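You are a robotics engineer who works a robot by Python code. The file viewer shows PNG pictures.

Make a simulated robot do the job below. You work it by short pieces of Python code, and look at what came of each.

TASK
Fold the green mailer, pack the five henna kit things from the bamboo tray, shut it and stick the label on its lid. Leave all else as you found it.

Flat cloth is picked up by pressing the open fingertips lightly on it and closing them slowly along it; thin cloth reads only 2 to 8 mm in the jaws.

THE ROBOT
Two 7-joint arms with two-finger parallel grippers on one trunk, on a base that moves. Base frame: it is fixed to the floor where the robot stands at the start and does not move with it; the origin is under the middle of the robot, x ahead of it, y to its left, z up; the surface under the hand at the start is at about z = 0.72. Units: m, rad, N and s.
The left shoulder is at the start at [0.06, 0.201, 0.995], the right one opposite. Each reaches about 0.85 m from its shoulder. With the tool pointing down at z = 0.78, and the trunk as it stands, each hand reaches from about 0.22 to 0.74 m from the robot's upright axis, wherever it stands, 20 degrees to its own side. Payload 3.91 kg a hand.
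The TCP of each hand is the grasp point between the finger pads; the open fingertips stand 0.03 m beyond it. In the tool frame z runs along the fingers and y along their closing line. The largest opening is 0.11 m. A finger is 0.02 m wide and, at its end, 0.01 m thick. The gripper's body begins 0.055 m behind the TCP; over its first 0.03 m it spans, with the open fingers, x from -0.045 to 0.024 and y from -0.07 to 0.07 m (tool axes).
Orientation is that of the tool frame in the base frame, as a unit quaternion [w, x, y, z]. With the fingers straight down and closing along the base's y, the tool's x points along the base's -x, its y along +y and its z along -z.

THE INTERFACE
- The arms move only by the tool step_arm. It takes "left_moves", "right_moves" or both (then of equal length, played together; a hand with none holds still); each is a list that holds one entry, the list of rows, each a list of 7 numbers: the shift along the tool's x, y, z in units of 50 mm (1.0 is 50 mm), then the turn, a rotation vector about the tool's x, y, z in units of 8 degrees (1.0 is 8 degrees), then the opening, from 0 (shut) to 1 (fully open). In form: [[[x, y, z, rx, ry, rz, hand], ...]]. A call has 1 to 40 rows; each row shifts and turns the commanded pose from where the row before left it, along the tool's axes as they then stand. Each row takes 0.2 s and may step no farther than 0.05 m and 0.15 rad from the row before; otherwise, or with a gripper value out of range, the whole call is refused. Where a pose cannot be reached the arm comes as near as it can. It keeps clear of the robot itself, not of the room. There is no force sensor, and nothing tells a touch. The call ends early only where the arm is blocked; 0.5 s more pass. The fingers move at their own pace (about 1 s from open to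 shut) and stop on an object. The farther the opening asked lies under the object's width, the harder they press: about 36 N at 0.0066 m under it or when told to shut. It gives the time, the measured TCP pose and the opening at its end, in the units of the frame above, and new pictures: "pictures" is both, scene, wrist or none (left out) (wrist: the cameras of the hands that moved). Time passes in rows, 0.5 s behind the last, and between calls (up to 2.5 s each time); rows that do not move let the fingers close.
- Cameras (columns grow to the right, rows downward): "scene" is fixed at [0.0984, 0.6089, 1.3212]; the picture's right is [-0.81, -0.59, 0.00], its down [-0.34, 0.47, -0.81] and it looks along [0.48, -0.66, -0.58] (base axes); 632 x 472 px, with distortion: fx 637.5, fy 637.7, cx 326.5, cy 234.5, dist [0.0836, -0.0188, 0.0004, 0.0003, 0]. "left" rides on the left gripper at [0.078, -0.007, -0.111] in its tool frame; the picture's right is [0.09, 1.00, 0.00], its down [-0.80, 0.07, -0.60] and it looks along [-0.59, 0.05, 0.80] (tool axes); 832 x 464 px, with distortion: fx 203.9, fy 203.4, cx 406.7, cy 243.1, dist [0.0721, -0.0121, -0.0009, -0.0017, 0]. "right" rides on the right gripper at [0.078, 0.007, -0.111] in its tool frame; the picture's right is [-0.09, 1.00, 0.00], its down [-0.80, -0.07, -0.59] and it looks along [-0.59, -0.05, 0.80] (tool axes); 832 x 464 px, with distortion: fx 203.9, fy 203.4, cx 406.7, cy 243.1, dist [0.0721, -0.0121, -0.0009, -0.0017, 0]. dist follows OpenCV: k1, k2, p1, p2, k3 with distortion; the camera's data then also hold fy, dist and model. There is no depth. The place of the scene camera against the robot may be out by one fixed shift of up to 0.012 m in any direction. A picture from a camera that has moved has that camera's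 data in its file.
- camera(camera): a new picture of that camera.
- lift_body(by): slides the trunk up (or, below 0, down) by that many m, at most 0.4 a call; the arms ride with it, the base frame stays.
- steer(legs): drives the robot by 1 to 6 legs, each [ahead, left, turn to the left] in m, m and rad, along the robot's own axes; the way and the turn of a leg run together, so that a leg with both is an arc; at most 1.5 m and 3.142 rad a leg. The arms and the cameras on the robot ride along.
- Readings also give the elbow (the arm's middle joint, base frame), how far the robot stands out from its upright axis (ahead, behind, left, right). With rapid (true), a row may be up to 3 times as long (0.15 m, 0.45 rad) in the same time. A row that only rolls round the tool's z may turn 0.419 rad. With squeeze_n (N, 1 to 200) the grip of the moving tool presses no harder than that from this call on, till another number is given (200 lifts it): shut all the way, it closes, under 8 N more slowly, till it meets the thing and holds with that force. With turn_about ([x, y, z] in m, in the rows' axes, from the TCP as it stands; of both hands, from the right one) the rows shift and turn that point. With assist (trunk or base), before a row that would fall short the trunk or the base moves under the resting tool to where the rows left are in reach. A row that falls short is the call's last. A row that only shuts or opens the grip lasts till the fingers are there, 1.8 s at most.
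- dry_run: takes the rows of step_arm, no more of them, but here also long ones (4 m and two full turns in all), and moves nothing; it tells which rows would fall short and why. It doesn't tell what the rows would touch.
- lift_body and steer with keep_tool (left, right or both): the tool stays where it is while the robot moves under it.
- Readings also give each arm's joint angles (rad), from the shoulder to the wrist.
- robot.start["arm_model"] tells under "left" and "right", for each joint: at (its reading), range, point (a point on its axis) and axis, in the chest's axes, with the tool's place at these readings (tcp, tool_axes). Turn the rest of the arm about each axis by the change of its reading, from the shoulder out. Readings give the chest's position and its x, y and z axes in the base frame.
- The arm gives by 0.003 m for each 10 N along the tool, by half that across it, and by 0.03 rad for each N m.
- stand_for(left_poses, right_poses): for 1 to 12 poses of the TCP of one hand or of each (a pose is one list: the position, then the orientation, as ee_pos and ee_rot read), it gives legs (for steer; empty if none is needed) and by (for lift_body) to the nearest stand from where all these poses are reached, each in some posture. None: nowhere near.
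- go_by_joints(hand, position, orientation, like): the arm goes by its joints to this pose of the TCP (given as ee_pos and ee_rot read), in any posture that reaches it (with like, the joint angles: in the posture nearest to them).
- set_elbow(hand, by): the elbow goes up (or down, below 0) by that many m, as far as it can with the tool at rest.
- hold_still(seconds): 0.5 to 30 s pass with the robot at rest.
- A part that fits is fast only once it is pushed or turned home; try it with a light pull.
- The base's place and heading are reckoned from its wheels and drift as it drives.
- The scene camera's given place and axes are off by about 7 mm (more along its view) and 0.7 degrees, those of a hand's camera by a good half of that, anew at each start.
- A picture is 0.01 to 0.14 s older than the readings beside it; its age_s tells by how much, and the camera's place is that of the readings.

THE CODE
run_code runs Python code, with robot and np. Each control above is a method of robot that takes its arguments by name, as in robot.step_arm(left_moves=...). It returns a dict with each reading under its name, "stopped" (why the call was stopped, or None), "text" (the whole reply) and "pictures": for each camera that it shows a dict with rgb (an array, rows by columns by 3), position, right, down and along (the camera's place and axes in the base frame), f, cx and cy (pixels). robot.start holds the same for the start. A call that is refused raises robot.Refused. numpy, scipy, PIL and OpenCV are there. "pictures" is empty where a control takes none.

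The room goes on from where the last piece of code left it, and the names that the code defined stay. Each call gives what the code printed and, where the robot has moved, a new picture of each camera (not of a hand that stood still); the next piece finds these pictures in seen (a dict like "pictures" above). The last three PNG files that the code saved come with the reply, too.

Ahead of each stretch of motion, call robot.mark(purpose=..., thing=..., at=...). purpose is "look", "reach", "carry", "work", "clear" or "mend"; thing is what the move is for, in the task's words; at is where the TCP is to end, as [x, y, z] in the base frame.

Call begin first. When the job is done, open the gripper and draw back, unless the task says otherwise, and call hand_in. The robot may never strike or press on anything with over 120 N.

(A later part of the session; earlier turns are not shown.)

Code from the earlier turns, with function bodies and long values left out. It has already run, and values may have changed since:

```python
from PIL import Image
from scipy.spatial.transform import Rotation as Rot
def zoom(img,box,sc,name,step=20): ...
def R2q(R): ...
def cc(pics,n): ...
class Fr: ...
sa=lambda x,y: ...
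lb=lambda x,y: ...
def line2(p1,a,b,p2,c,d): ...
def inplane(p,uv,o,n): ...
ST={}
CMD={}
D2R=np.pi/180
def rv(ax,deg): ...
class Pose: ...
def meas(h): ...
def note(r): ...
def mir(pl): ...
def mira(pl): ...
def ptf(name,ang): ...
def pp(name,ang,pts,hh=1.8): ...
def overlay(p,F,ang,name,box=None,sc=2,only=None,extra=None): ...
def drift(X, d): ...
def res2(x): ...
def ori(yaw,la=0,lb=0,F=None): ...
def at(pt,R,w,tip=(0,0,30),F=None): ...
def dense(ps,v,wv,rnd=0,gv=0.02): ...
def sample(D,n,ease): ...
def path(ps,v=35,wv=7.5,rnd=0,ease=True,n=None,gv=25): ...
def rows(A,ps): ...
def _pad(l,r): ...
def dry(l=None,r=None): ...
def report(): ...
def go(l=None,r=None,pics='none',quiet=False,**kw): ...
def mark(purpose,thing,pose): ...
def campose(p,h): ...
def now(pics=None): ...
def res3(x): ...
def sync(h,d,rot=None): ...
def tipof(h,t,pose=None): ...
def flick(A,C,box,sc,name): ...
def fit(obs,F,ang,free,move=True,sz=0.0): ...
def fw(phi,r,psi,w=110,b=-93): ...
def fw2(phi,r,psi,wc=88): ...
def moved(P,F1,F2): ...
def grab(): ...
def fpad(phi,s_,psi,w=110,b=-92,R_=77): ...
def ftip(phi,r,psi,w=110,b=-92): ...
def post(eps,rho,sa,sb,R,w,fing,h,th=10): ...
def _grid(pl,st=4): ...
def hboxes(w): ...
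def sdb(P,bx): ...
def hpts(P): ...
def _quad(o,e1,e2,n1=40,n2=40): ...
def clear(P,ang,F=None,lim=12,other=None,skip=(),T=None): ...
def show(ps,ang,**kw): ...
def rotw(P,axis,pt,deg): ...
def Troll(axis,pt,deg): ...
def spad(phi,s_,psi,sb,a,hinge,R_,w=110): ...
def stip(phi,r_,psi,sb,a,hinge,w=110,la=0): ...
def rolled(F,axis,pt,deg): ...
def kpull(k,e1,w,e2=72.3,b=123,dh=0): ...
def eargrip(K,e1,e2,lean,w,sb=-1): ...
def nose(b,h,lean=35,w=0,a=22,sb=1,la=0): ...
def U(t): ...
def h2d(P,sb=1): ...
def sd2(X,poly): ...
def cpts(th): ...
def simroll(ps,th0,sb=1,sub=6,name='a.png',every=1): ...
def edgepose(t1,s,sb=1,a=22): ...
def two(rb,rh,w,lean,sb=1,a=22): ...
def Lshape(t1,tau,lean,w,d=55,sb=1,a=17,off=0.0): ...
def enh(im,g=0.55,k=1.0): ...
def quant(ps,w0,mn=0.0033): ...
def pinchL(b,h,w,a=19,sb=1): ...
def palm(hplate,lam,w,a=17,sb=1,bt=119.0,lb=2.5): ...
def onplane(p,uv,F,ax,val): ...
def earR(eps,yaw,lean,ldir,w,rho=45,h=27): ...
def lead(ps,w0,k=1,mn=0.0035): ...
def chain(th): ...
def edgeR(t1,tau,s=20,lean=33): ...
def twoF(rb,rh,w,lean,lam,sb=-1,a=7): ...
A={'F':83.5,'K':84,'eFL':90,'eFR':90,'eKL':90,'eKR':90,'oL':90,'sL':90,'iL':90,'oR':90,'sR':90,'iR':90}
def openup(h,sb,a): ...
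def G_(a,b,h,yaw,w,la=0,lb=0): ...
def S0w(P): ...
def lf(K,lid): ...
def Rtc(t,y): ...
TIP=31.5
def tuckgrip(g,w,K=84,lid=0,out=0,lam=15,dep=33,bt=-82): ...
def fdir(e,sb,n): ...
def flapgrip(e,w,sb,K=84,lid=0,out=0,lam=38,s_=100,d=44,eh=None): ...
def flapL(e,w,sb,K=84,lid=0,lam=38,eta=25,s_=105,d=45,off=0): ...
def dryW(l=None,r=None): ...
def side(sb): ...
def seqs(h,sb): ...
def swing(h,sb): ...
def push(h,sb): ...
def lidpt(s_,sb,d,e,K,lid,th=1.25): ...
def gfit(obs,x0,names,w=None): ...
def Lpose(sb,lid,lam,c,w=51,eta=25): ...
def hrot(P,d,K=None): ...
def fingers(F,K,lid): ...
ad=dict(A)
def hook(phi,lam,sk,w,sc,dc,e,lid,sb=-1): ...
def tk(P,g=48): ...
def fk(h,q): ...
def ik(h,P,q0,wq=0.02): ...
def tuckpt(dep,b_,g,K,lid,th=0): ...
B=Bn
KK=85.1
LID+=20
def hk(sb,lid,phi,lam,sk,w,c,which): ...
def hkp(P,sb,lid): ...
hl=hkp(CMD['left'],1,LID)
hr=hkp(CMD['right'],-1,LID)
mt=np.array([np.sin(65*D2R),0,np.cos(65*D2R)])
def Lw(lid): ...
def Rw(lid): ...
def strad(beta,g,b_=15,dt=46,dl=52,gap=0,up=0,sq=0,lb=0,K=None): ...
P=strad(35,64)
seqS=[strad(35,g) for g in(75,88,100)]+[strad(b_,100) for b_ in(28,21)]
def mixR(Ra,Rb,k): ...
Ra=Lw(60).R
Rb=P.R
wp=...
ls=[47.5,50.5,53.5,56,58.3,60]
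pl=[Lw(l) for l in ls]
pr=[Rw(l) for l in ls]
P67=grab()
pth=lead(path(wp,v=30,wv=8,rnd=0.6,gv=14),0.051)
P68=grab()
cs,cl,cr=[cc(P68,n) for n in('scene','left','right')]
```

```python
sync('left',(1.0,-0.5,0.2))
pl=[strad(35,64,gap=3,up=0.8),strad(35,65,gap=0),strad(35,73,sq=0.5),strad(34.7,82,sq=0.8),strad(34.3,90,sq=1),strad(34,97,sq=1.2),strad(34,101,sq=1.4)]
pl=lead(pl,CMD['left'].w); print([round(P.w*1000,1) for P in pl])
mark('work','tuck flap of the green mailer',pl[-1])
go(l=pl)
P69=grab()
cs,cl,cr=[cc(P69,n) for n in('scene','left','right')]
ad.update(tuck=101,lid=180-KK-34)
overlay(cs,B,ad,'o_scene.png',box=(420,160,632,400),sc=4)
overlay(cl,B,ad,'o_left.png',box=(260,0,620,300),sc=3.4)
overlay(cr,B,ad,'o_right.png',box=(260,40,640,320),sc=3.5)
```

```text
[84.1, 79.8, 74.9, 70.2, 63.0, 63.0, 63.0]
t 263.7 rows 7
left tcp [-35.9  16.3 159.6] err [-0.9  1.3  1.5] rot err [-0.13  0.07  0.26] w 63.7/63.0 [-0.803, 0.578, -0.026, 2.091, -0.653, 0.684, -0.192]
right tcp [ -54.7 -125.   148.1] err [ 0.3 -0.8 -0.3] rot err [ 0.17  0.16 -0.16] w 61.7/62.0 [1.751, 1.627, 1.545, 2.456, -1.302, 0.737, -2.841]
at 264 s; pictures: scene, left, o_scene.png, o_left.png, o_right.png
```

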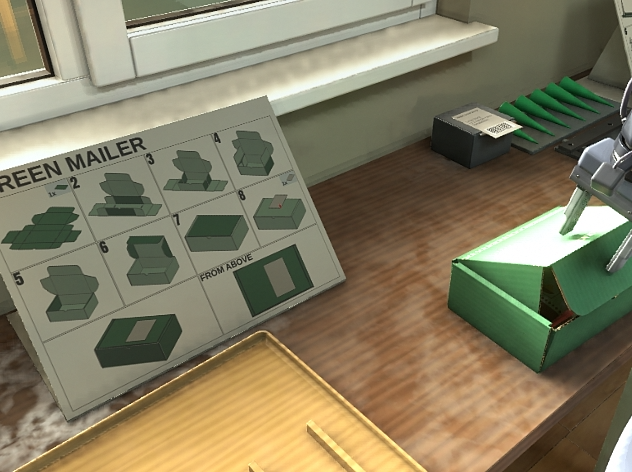

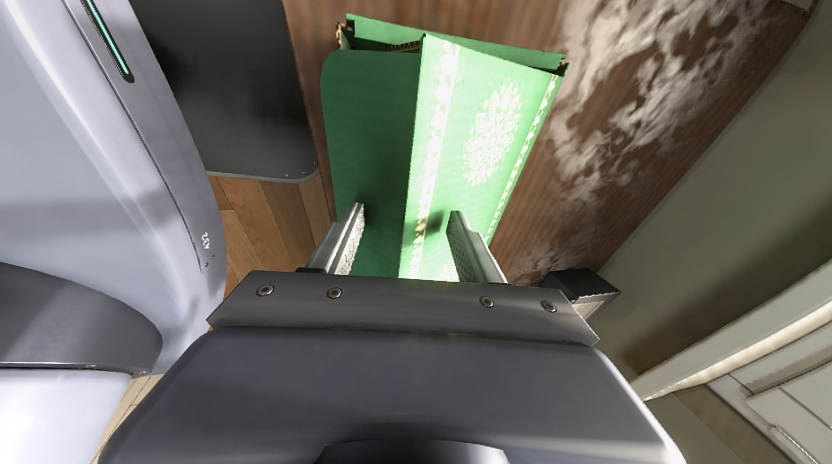

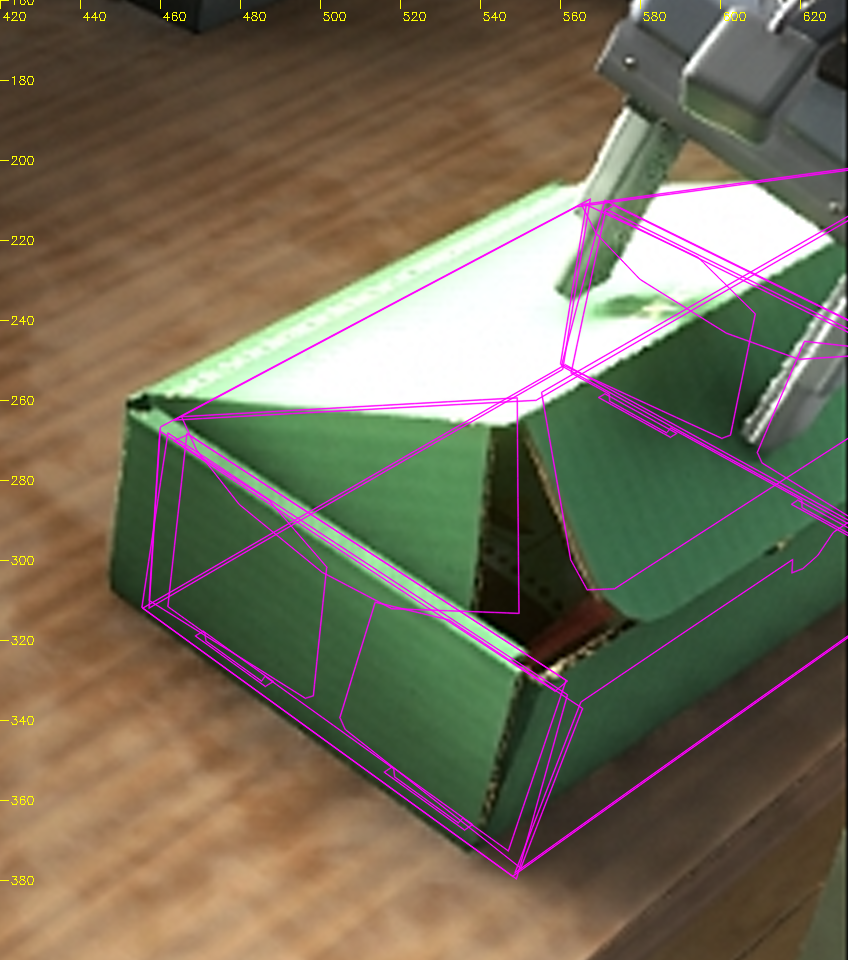

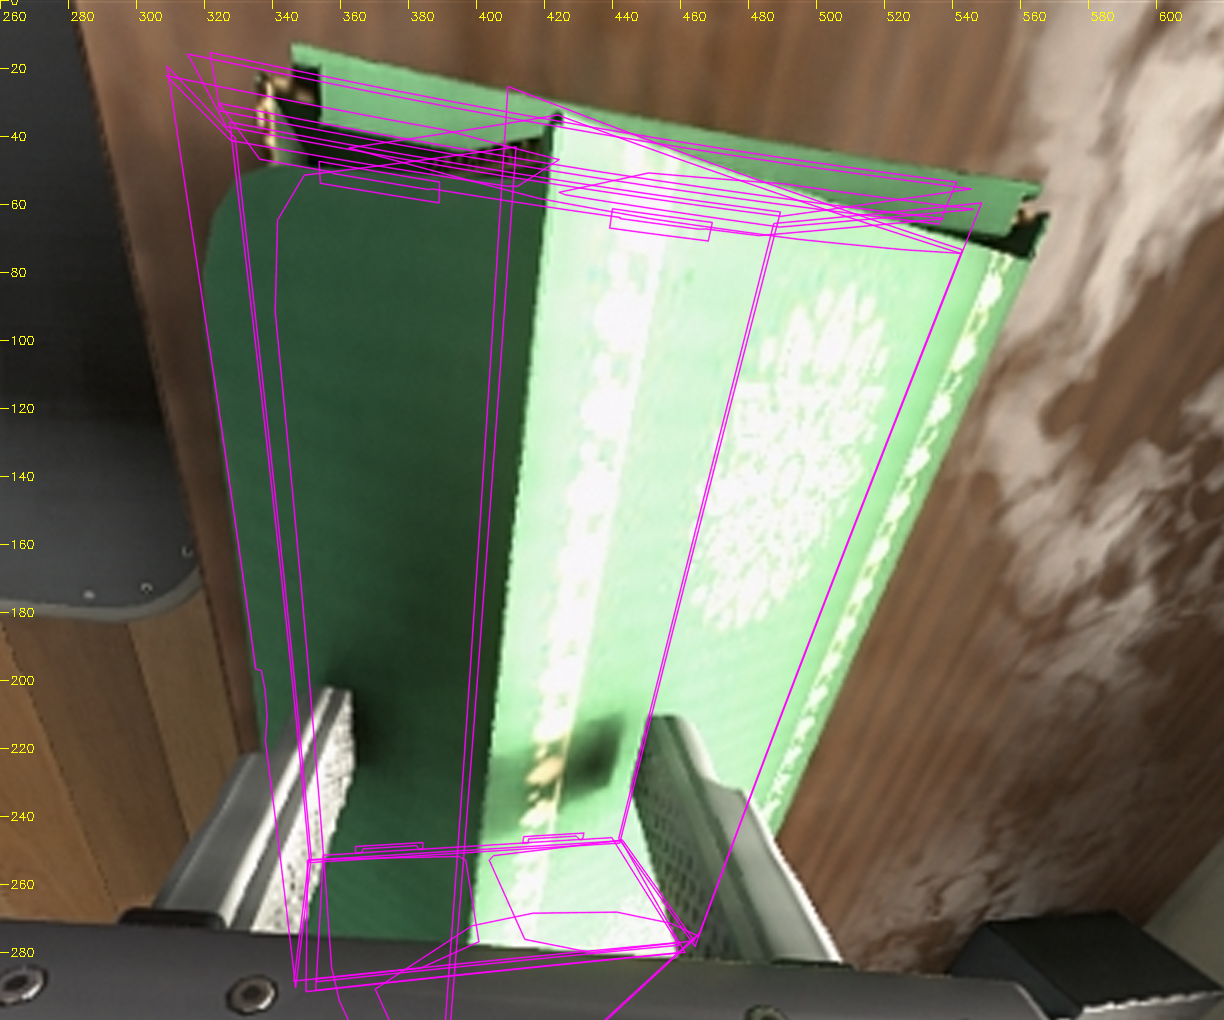

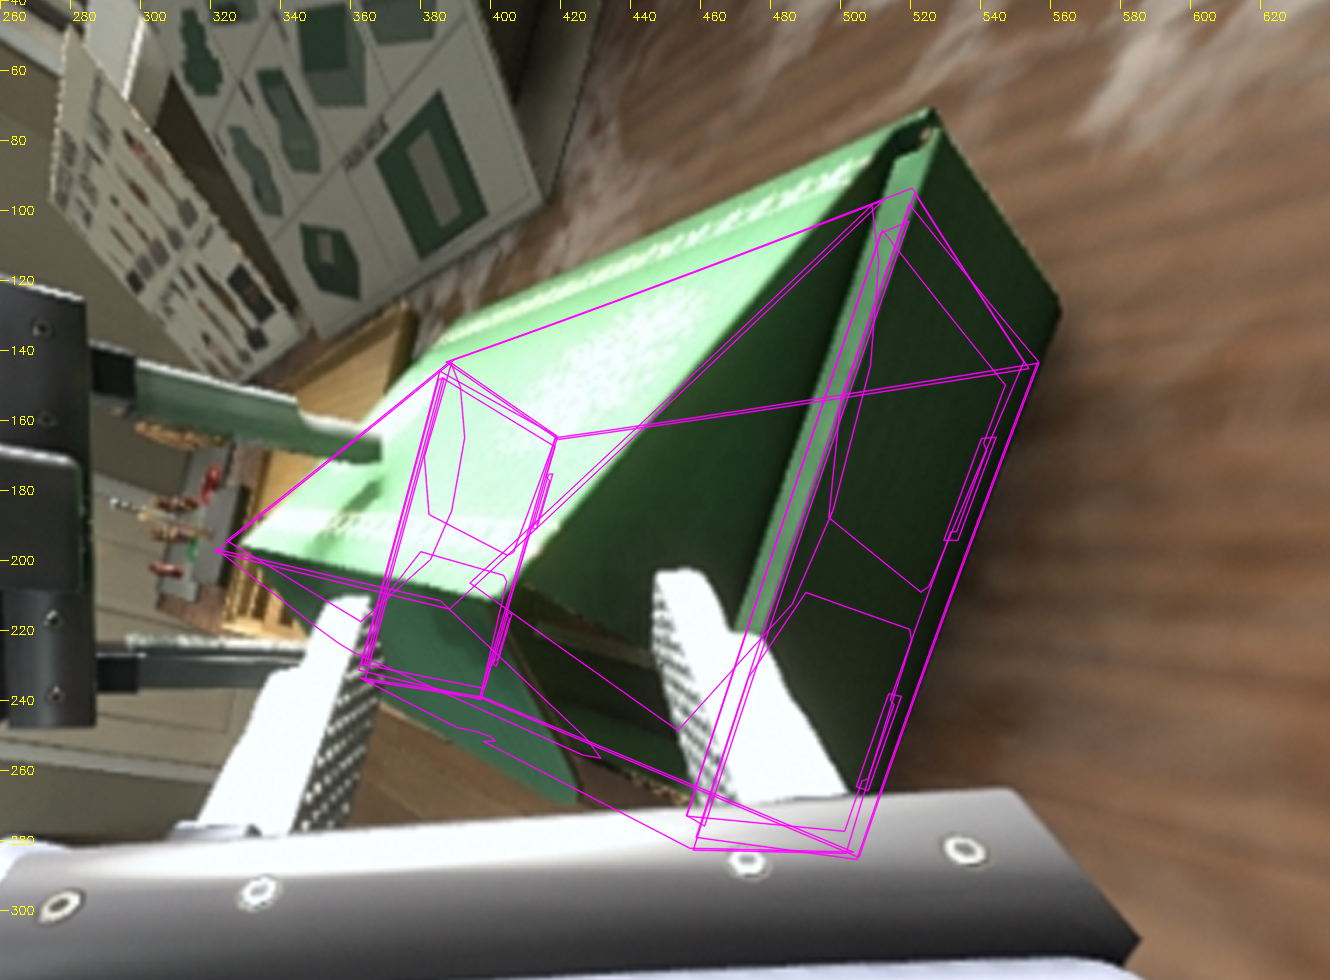

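```python
Image.fromarray(zoom(enh(P69['scene']['rgb']),(440,190,632,385),6,None,10)).save('z0.png')
Image.fromarray(zoom(enh(P69['left']['rgb']),(300,0,590,290),4.3,None,10)).save('z1.png')
Image.fromarray(zoom(enh(P69['right']['rgb']),(300,60,580,290),4.8,None,10)).save('z2.png')
```

```text
at 264 s; pictures: z0.png, z1.png, z2.png
```

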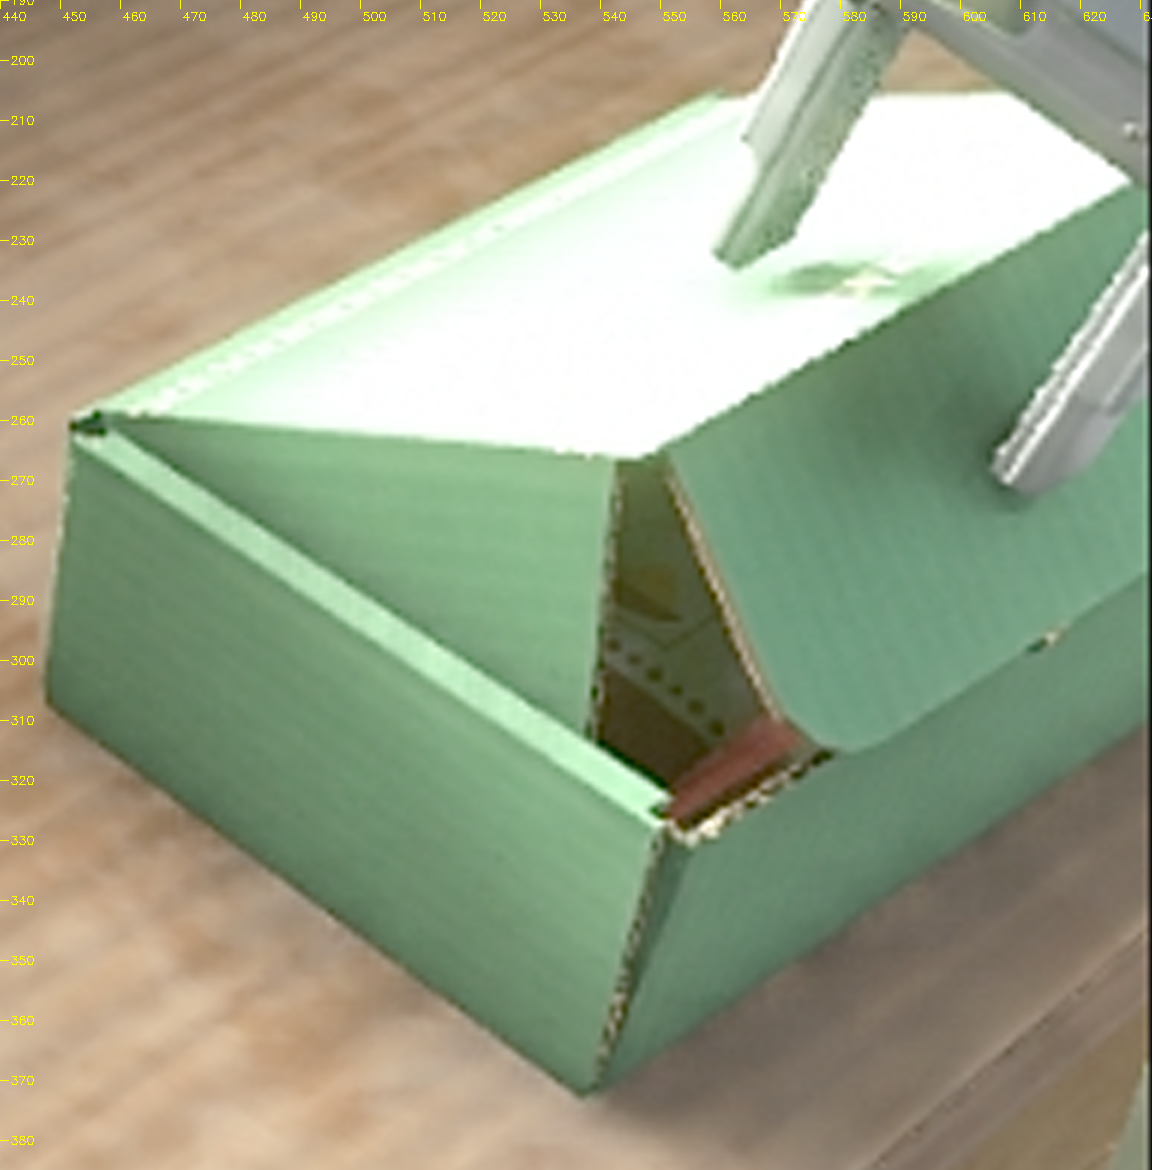

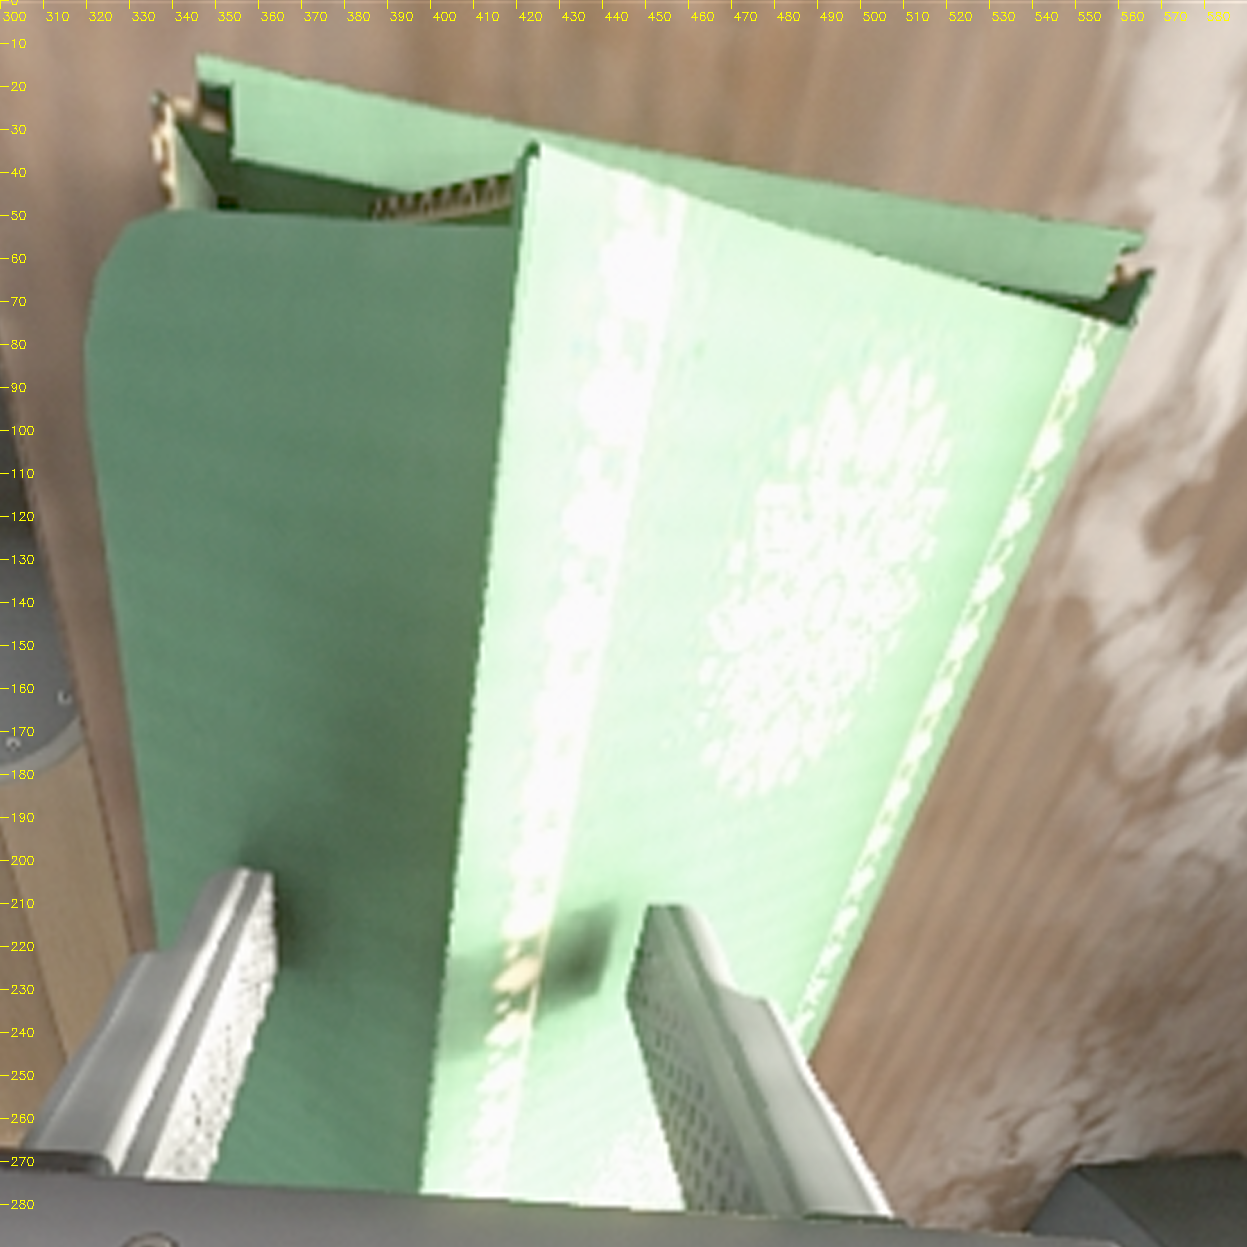

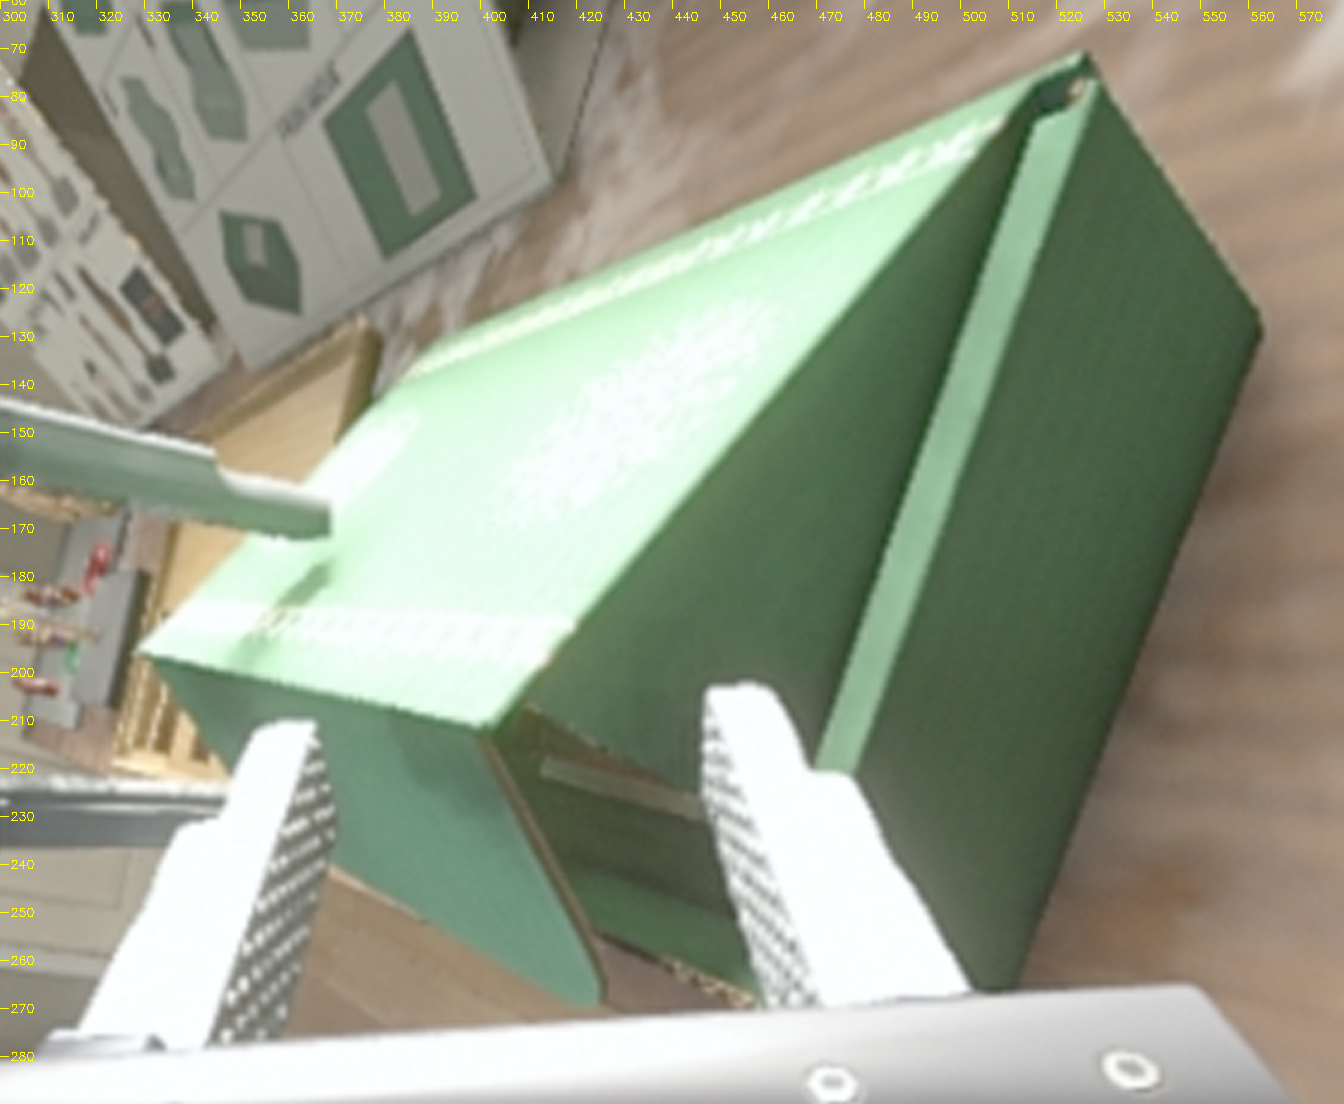

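```python
def Fpt(b_,F): return np.array([-77.5-78.2*np.cos(F*D2R),b_,0.6+78.2*np.sin(F*D2R)])
obs=[(cs,(-79,122,0),(537,373)),(cs,(79,122,0),(447.5,307)),(cs,(-78.5,121.5,80),(549,327.5)),(cs,(78.5,121.5,80),(452,263)),
 (cs,lambda v:lidpt(151,1,0,90,v['K'],v['lid'],0),(548,266)),(cs,lambda v:Fpt(117.6,v['F']),(553.5,330)),(cs,lambda v:tuckpt(71,82,v['g'],v['K'],v['lid']),(584,314.5)),
 (cl,(78.5,122,80),(565.5,55)),(cl,(-78.5,122,80),(346,13)),(cl,lambda v:Fpt(117.6,v['F']),(336.5,22)),(cl,lambda v:lidpt(151,1,0,90,v['K'],v['lid'],0),(424,34)),(cl,lambda v:lidpt(0,1,0,90,v['K'],v['lid'],0),(563,76)),
 (cl,lambda v:tuckpt(71,82,v['g'],v['K'],v['lid'],1),(320,82)),
 (cr,(78.5,-121.5,80),(528.5,76.5)),(cr,(79.5,-121,1.8),(563,128)),(cr,lambda v:lidpt(152,-1,0,90,v['K'],v['lid'],0),(402,212)),(cr,lambda v:lidpt(152,1,0,90,v['K'],v['lid'],0),(328.5,196)),(cr,lambda v:tuckpt(71,-88,v['g'],v['K'],v['lid']),(424,269))]
Bn,v=gfit(obs,[15,0,0,85,66,78,85],['a','b','th','K','lid','g','F'])
print('beta',180-v['K']-v['lid'],'tip',tuckpt(71,0,v['g'],v['K'],v['lid']),'F top',Fpt(0,v['F']))
m=meas('left'); o,s,n=lf(v['K'],v['lid']); g=v['g']*D2R
for y in(-1,1):
    q=Bn.l(m.pt(np.array([0,y*m.w*500,TIP])/1000))*1000; print(np.round(q,1)); q=q-o
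    print('s,n',round(q@s,1),round(q@n,1),'dep,gap',round((q@s-151)*np.cos(g)-q@n*np.sin(g),1),round((q@s-151)*np.sin(g)+q@n*np.cos(g),1))
```

```text
{'a': 14.8, 'b': -0.0, 'th': -0.7, 'K': 85.3, 'lid': 66.7, 'g': 76.9, 'F': 85.6} res [[-0.6, 0.8], [-1.8, -0.5], [-0.6, -0.8], [0.3, -0.6], [-3.1, -0.3], [0.3, -1.4], [0.4, -2.5], [0.7, -0.8], [-1.4, -1.0], [-0.2, 0.2], [-0.9, -1.1], [-2.1, 0.5], [0.4, 16.7], [1.4, 1.6], [2.0, -0.6], [3.0, -0.1], [2.5, -0.6], [-0.9, -0.2]]
beta 27.94656967042829 tip [-95.6711   0.      95.0391] F top [-83.5365   0.      78.5667]
[-75.3  15.3 122. ]
s,n 161.7 -35.8 dep,gap 37.3 2.3
[-13.1  16.3 135.6]
s,n 113.1 5.4 dep,gap -13.8 -35.7
at 264 s; pictures: none, as the robot has not moved
```

```python
B=Bn; KK=85.3; A['K']=KK; A['F']=85.6
ad=dict(A); ad.update(lid=66.7,tuck=77,dL=88.5,dR=88.5)
def backstop(yaw,w,la,lb=0,h=48,b_=12,gap=0):
    R=ori(yaw,la,lb); Rl=B.R.T@R
    cs_=np.array([Rl@np.array([x,y,TIP]) for x in(-9.5,9.5) for y in(-w/2-9.5,w/2+9.5)]); c0=cs_.mean(0); k=(cs_-c0)[:,0].min()
    return at((78+h/np.tan(KK*D2R)+1.25+gap-k,b_,h),R,w,tip=(0,0,TIP))
q0=np.array(ST['right_joint angles']); print(np.round(B.R.T@CMD['right'].R,2))
for yaw,w,la,lb in((180,62,12,0),(180,62,15,-25),(160,0,15,-20),(135,0,15,-15),(90,0,14,0)):
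    P=backstop(yaw,w,la,lb); q=q0.copy()
    for k in np.linspace(0.2,1,5):
        q,e=ik('right',Pose(CMD['right'].p*(1-k)+P.p*k,mixR(CMD['right'].R,P.R,k),0),q)
    pts=fk('right',q)[2]
    print(yaw,w,la,lb,'turn',round(np.degrees(Rot.from_matrix(CMD['right'].R.T@P.R).magnitude())),np.round(q,2),round(e,3),'elbow',np.round(B.l(pts[3])*1000),clear(P,ad,lim=45,other=meas('left'),skip=('K','base','eKL','eKR')))
```

```text
[[ 0.79  0.37  0.49]
 [-0.23 -0.56  0.8 ]
 [ 0.57 -0.74 -0.36]]
180 62 12 0 turn 77 [ 0.21  1.45  1.18  1.34 -1.34  1.64 -2.1 ] 0.0 elbow [ -17. -257.  290.] lid/fin+ 3.7
180 62 15 -25 turn 62 [ 0.46  1.48  1.27  1.39 -1.16  1.42 -2.31] 0.0 elbow [ -48. -325.  253.] oR/body 38.5; sR/body 33.7; iR/body 33.7; lid/tip- 6.2; dR/body 26.4; table 28.2
160 0 15 -20 turn 73 [ 0.4   1.48  1.27  1.37 -1.2   1.47 -1.92] 0.0 elbow [ -40. -312.  260.] lid/fin+ 4.1; dR/body 42.8; table 42.0
135 0 15 -15 turn 89 [ 0.36  1.51  1.31  1.35 -1.28  1.57 -1.43] 0.0 elbow [ -33. -296.  253.] lid/fin+ 1.6; table 44.3
90 0 14 0 turn 122 [ 0.25  1.71  1.55  1.3  -1.66  1.94 -0.53] 0.0 elbow [ -20. -239.  203.] lid/fin+ 0.6
at 264 s; pictures: none, as the robot has not moved
```

```python
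Pb=backstop(180,62,16,-15,h=50,gap=0.5); Ra=CMD['right'].R
def via(a_,b_,h_,k): return at((a_,b_,h_),mixR(Ra,Pb.R,k),62,tip=(0,0,TIP))
print(np.round(B.l(CMD['right'].pt([0,0,TIP/1000]))*1000))
wp=[CMD['right'],via(-55,-128,160,0.12),via(30,-135,150,0.45),via(112,-75,112,0.8),backstop(180,62,16,-15,h=62,b_=0,gap=18),backstop(180,62,16,-15,h=50,gap=6),Pb]
pth=path(wp,v=38,wv=8,rnd=0.55); q=q0.copy()
for Q in pth:
    q,e=ik('right',Q,q); print(np.round(B.l(Q.pt([0,0,TIP/1000]))*1000),clear(Q,ad,lim=22,other=meas('left')),'| elbow',np.round(B.l(fk('right',q)[2][3])*1000))
dry(r=pth)
```

```text
[ -53. -100.  137.]
[ -53. -109.  145.] dR/tip+ 15.9 | elbow [-413. -466.  163.]
[ -45. -125.  156.]  | elbow [-390. -482.  201.]
[ -21. -130.  156.]  | elbow [-344. -492.  238.]
[   6. -132.  152.]  | elbow [-294. -491.  268.]
[  33. -129.  147.]  | elbow [-244. -480.  291.]
[  59. -114.  136.]  | elbow [-191. -459.  306.]
[ 84. -95. 124.]  | elbow [-142. -428.  313.]
[105. -75. 111.] K/tip+ 21.5; lid/tip+ 21.6 | elbow [ -99. -391.  315.]
[112. -48.  94.] K/tip+ 18.0; lid/tip+ 18.1 | elbow [ -68. -354.  311.]
[112. -19.  74.] K/tip+ 18.2; lid/tip+ 19.4 | elbow [ -45. -320.  304.]
[103.   4.  57.] K/tip+ 10.8; lid/tip- 12.9 | elbow [ -33. -297.  296.]
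[94. 12. 50.] K/tip+ 2.6; lid/tip- 6.6 | elbow [ -32. -294.  293.]
dry(12 rows): every row is in reach
at 264 s; pictures: scene
```

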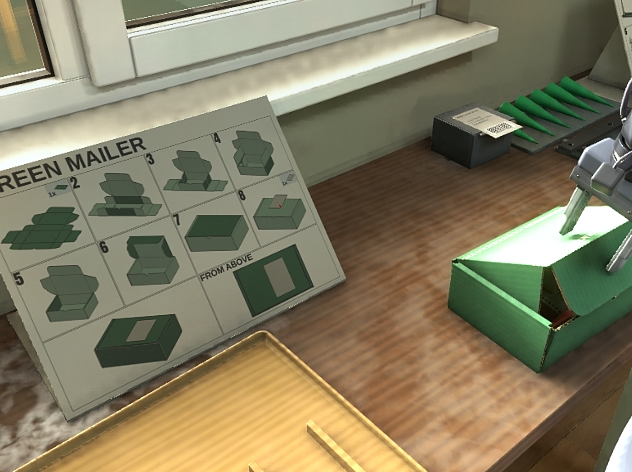

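```python
wp[-1]=Pb=backstop(180,62,16,-15,h=50,gap=1.5)
pth=path(wp,v=38,wv=8,rnd=0.55)
mark('mend','green mailer (back wall, as a stop)',Pb)
go(r=pth)
print('elbow',np.round(B.l(np.array(ST['right_elbow']))*1000))
P70=grab()
cs,cl,cr=[cc(P70,n) for n in('scene','left','right')]
overlay(cs,B,ad,'o_scene.png',box=(400,120,632,400),sc=4)
overlay(cr,B,ad,'o_right.png',box=(160,120,660,320),sc=2.8)
```

```text
t 266.8 rows 12
left tcp [-49.3  14.8 160.2] err [0.7 0.3 2.1] rot err [-0.31  0.21  0.17] w 64.2/63.0 [-0.803, 0.569, -0.021, 2.089, -0.648, 0.696, -0.195]
right tcp [104.1   5.2  79.3] err [0.  1.3 0. ] rot err [ 0.15  0.07 -0.13] w 61.7/62.0 [0.3, 1.372, 1.107, 1.342, -1.073, 1.435, -2.271]
elbow [ -28. -293.  303.]
at 267 s; pictures: scene, right, o_scene.png, o_right.png
```

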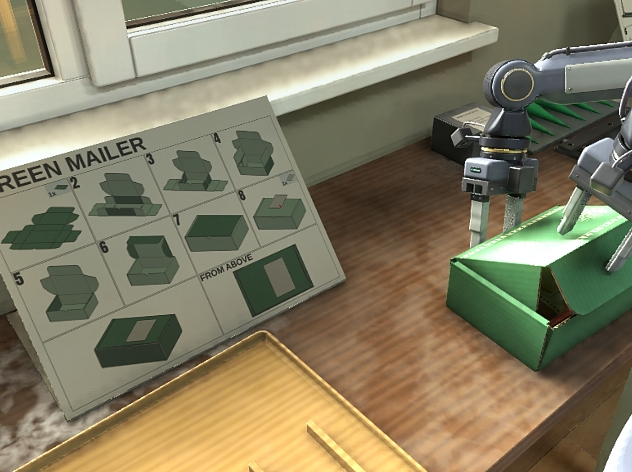

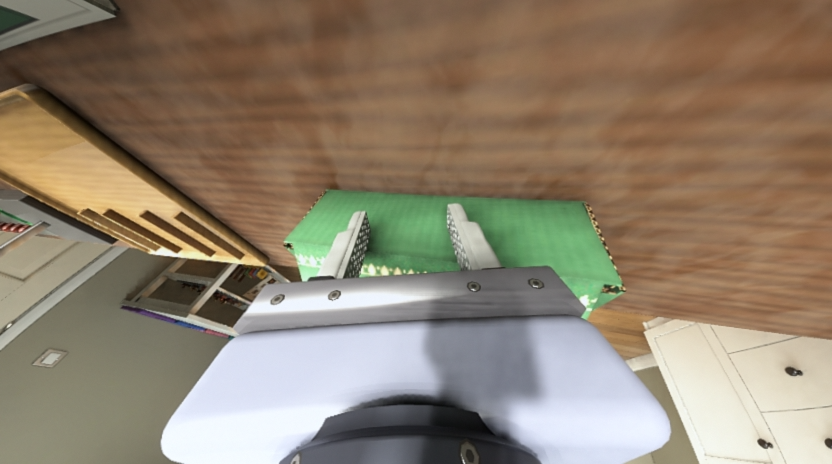

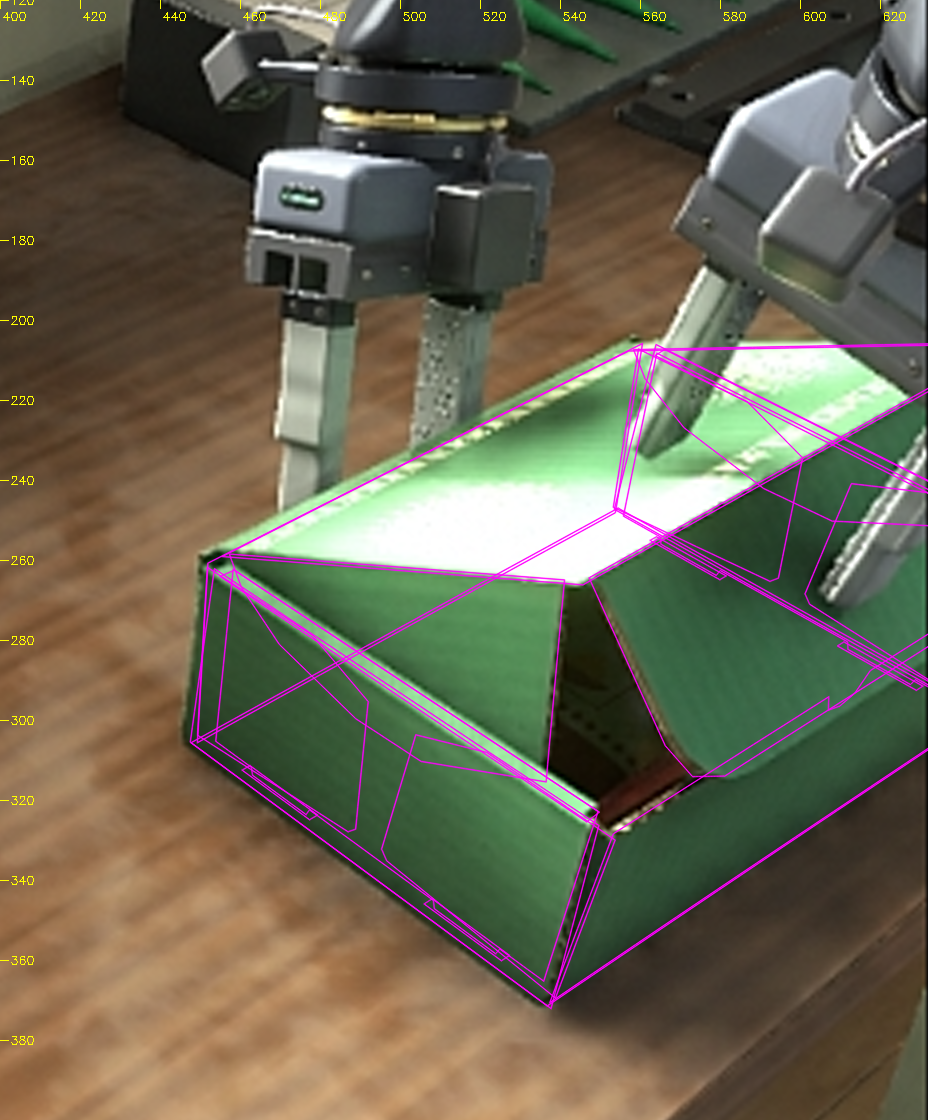

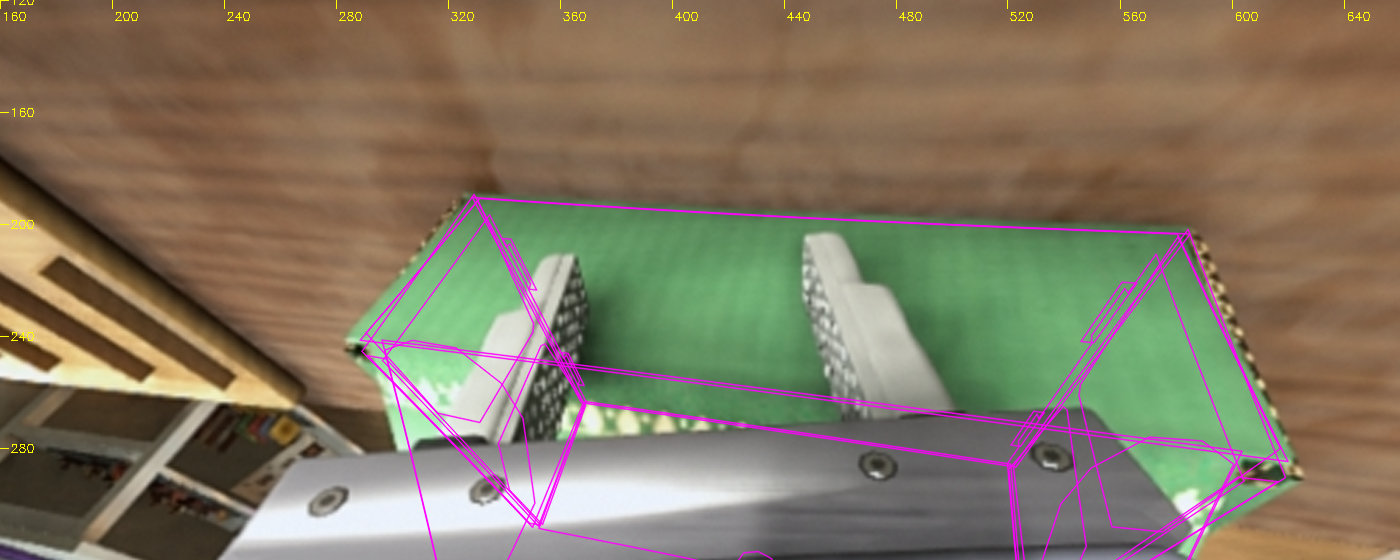

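```python
L0=CMD['left']
pl=[L0.sh((a_,0,-0.14*a_)) for a_ in(2.5,7,12.5,17.5,21)]
mark('work','tuck flap of the green mailer',pl[-1])
go(l=pl)
P71=grab()
cs,cl,cr=[cc(P71,n) for n in('scene','left','right')]
Image.fromarray(zoom(enh(P71['scene']['rgb']),(440,190,632,385),6,None,10)).save('z0.png')
Image.fromarray(zoom(enh(P71['left']['rgb']),(290,0,580,290),4.3,None,10)).save('z1.png')
```

```text
t 268.1 rows 5
left tcp [-29.5  15.  156.3] err [-0.5  0.5  1.1] rot err [0.18 0.28 0.13] w 64.1/63.0 [-0.761, 0.599, -0.026, 2.04, -0.651, 0.7, -0.246]
right tcp [106.2   5.6  78.8] err [ 2.1  1.7 -0.5] rot err [ 0.2  -0.2   0.07] w 61.7/62.0 [0.302, 1.372, 1.108, 1.342, -1.075, 1.433, -2.274]
at 268 s; pictures: scene, left, z0.png, z1.png
```

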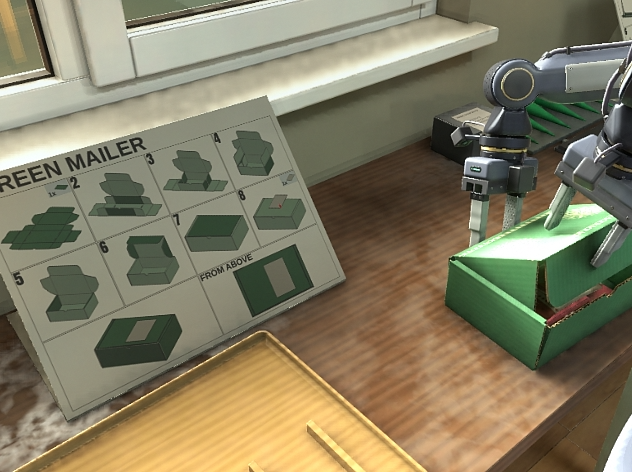

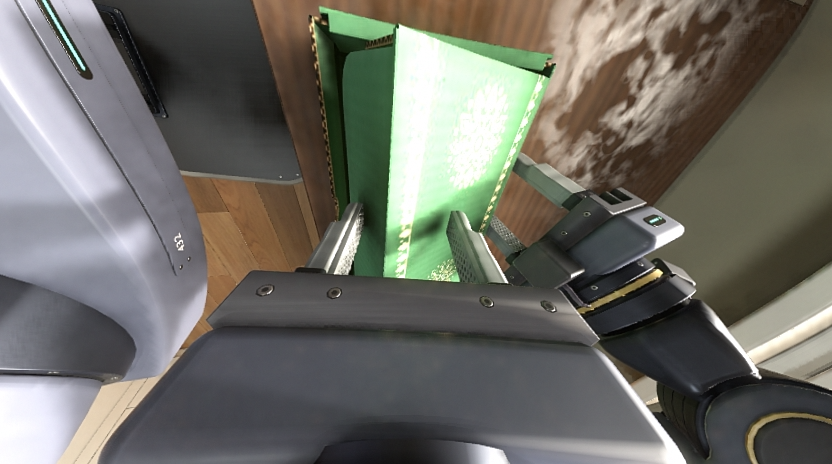

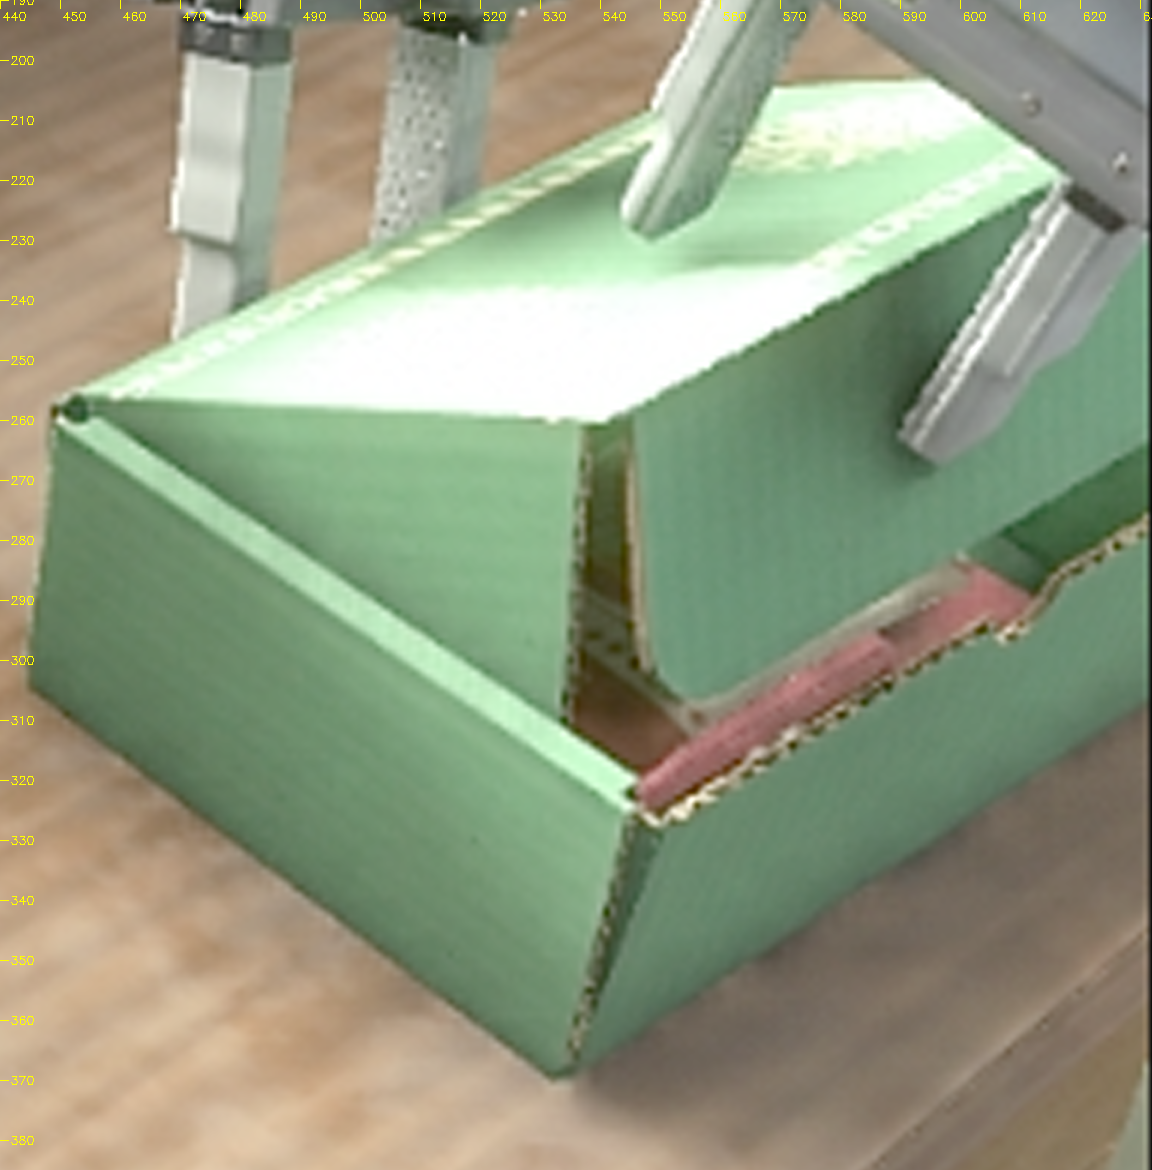

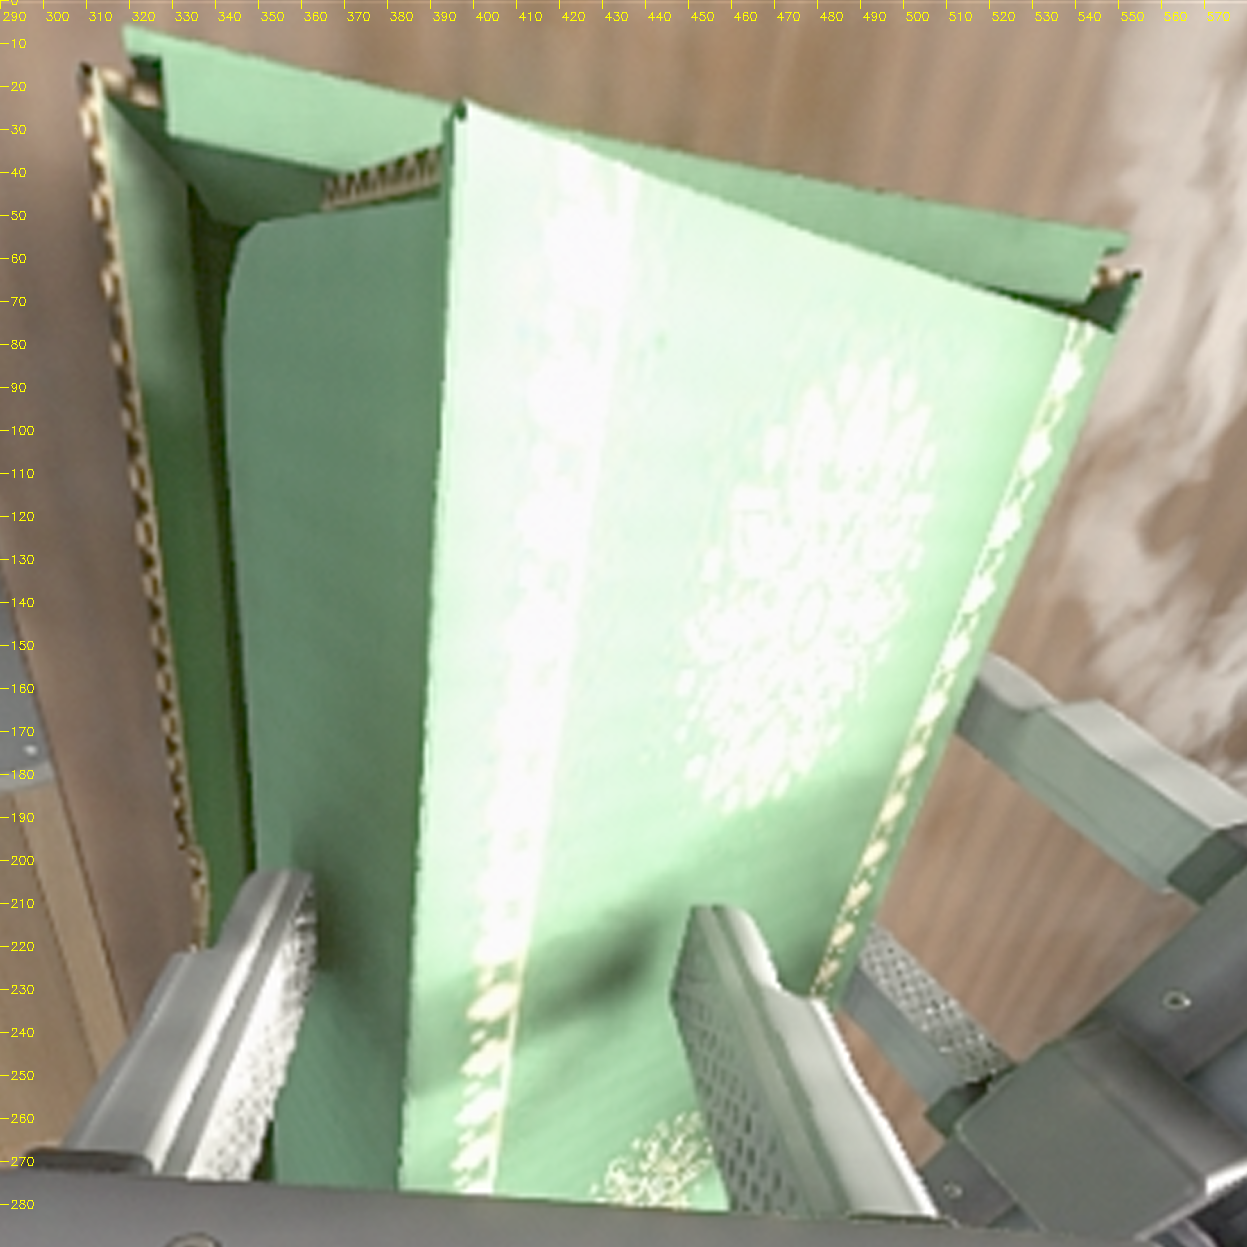

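```python
obs=[(cs,(-79,122,0),(533,370)),(cs,(79,122,0),(444.5,304.5)),(cs,(-78.5,121.5,80),(544,324.5)),(cs,(78.5,121.5,80),(449.5,260.5)),
 (cs,lambda v:lidpt(151,1,0,90,v['K'],v['lid'],0),(541,260)),(cs,lambda v:Fpt(117.6,v['F']),(549,327)),(cs,lambda v:tuckpt(71,86,v['g'],v['K'],v['lid']),(556,305.5)),(cs,lambda v:tuckpt(54,105,v['g'],v['K'],v['lid']),(546.5,297)),
 (cl,(78.5,122,80),(552,55)),(cl,(-78.5,122,80),(318.5,6.5)),(cl,lambda v:Fpt(117.6,v['F']),(310,15.5)),(cl,lambda v:lidpt(151,1,0,90,v['K'],v['lid'],0),(397.5,24)),(cl,lambda v:lidpt(0,1,0,90,v['K'],v['lid'],0),(549,77.5)),
 (cl,lambda v:tuckpt(71,88,v['g'],v['K'],v['lid'],1),(342,80))]
Bn,v=gfit(obs,[4,0,0,85,65,100,85],['a','b','th','K','lid','g','F'])
def state(Bn,v):
    print('beta',round(180-v['K']-v['lid'],1),'tip',np.round(tuckpt(71,0,v['g'],v['K'],v['lid']),1),'F top',np.round(Fpt(0,v['F']),1))
    m=meas('left'); o,s,n=lf(v['K'],v['lid']); g=v['g']*D2R
    for y in(-1,1):
        q=Bn.l(m.pt(np.array([0,y*m.w*500,TIP])/1000))*1000; print(np.round(q,1),end=' '); q=q-o
        print('s,n',round(q@s,1),round(q@n,1),'dep,gap',round((q@s-151)*np.cos(g)-q@n*np.sin(g),1),round((q@s-151)*np.sin(g)+q@n*np.cos(g),1))
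state(Bn,v)
```

```text
{'a': 5.3, 'b': 0.4, 'th': -0.6, 'K': 84.8, 'lid': 65.6, 'g': 101.3, 'F': 85.4} res [[-1.5, 1.0], [-1.8, -0.6], [-0.8, -0.5], [-0.4, -0.6], [-2.4, -0.3], [-0.3, -0.9], [0.2, -0.5], [-1.5, 1.7], [-0.5, -0.4], [-0.4, -1.0], [-0.4, 0.5], [-0.1, 0.2], [-1.3, 0.0], [-0.3, 9.5]]
beta 29.6 tip [-68.6   0.   84.9] F top [-83.7   0.   78.6]
[-59.7  13.8 118.7] s,n 146.1 -35.8 dep,gap 36.1 2.2
[  2.9  15.2 132.2] s,n 98.2 6.8 dep,gap 3.7 -53.1
at 268 s; pictures: none, as the robot has not moved
```

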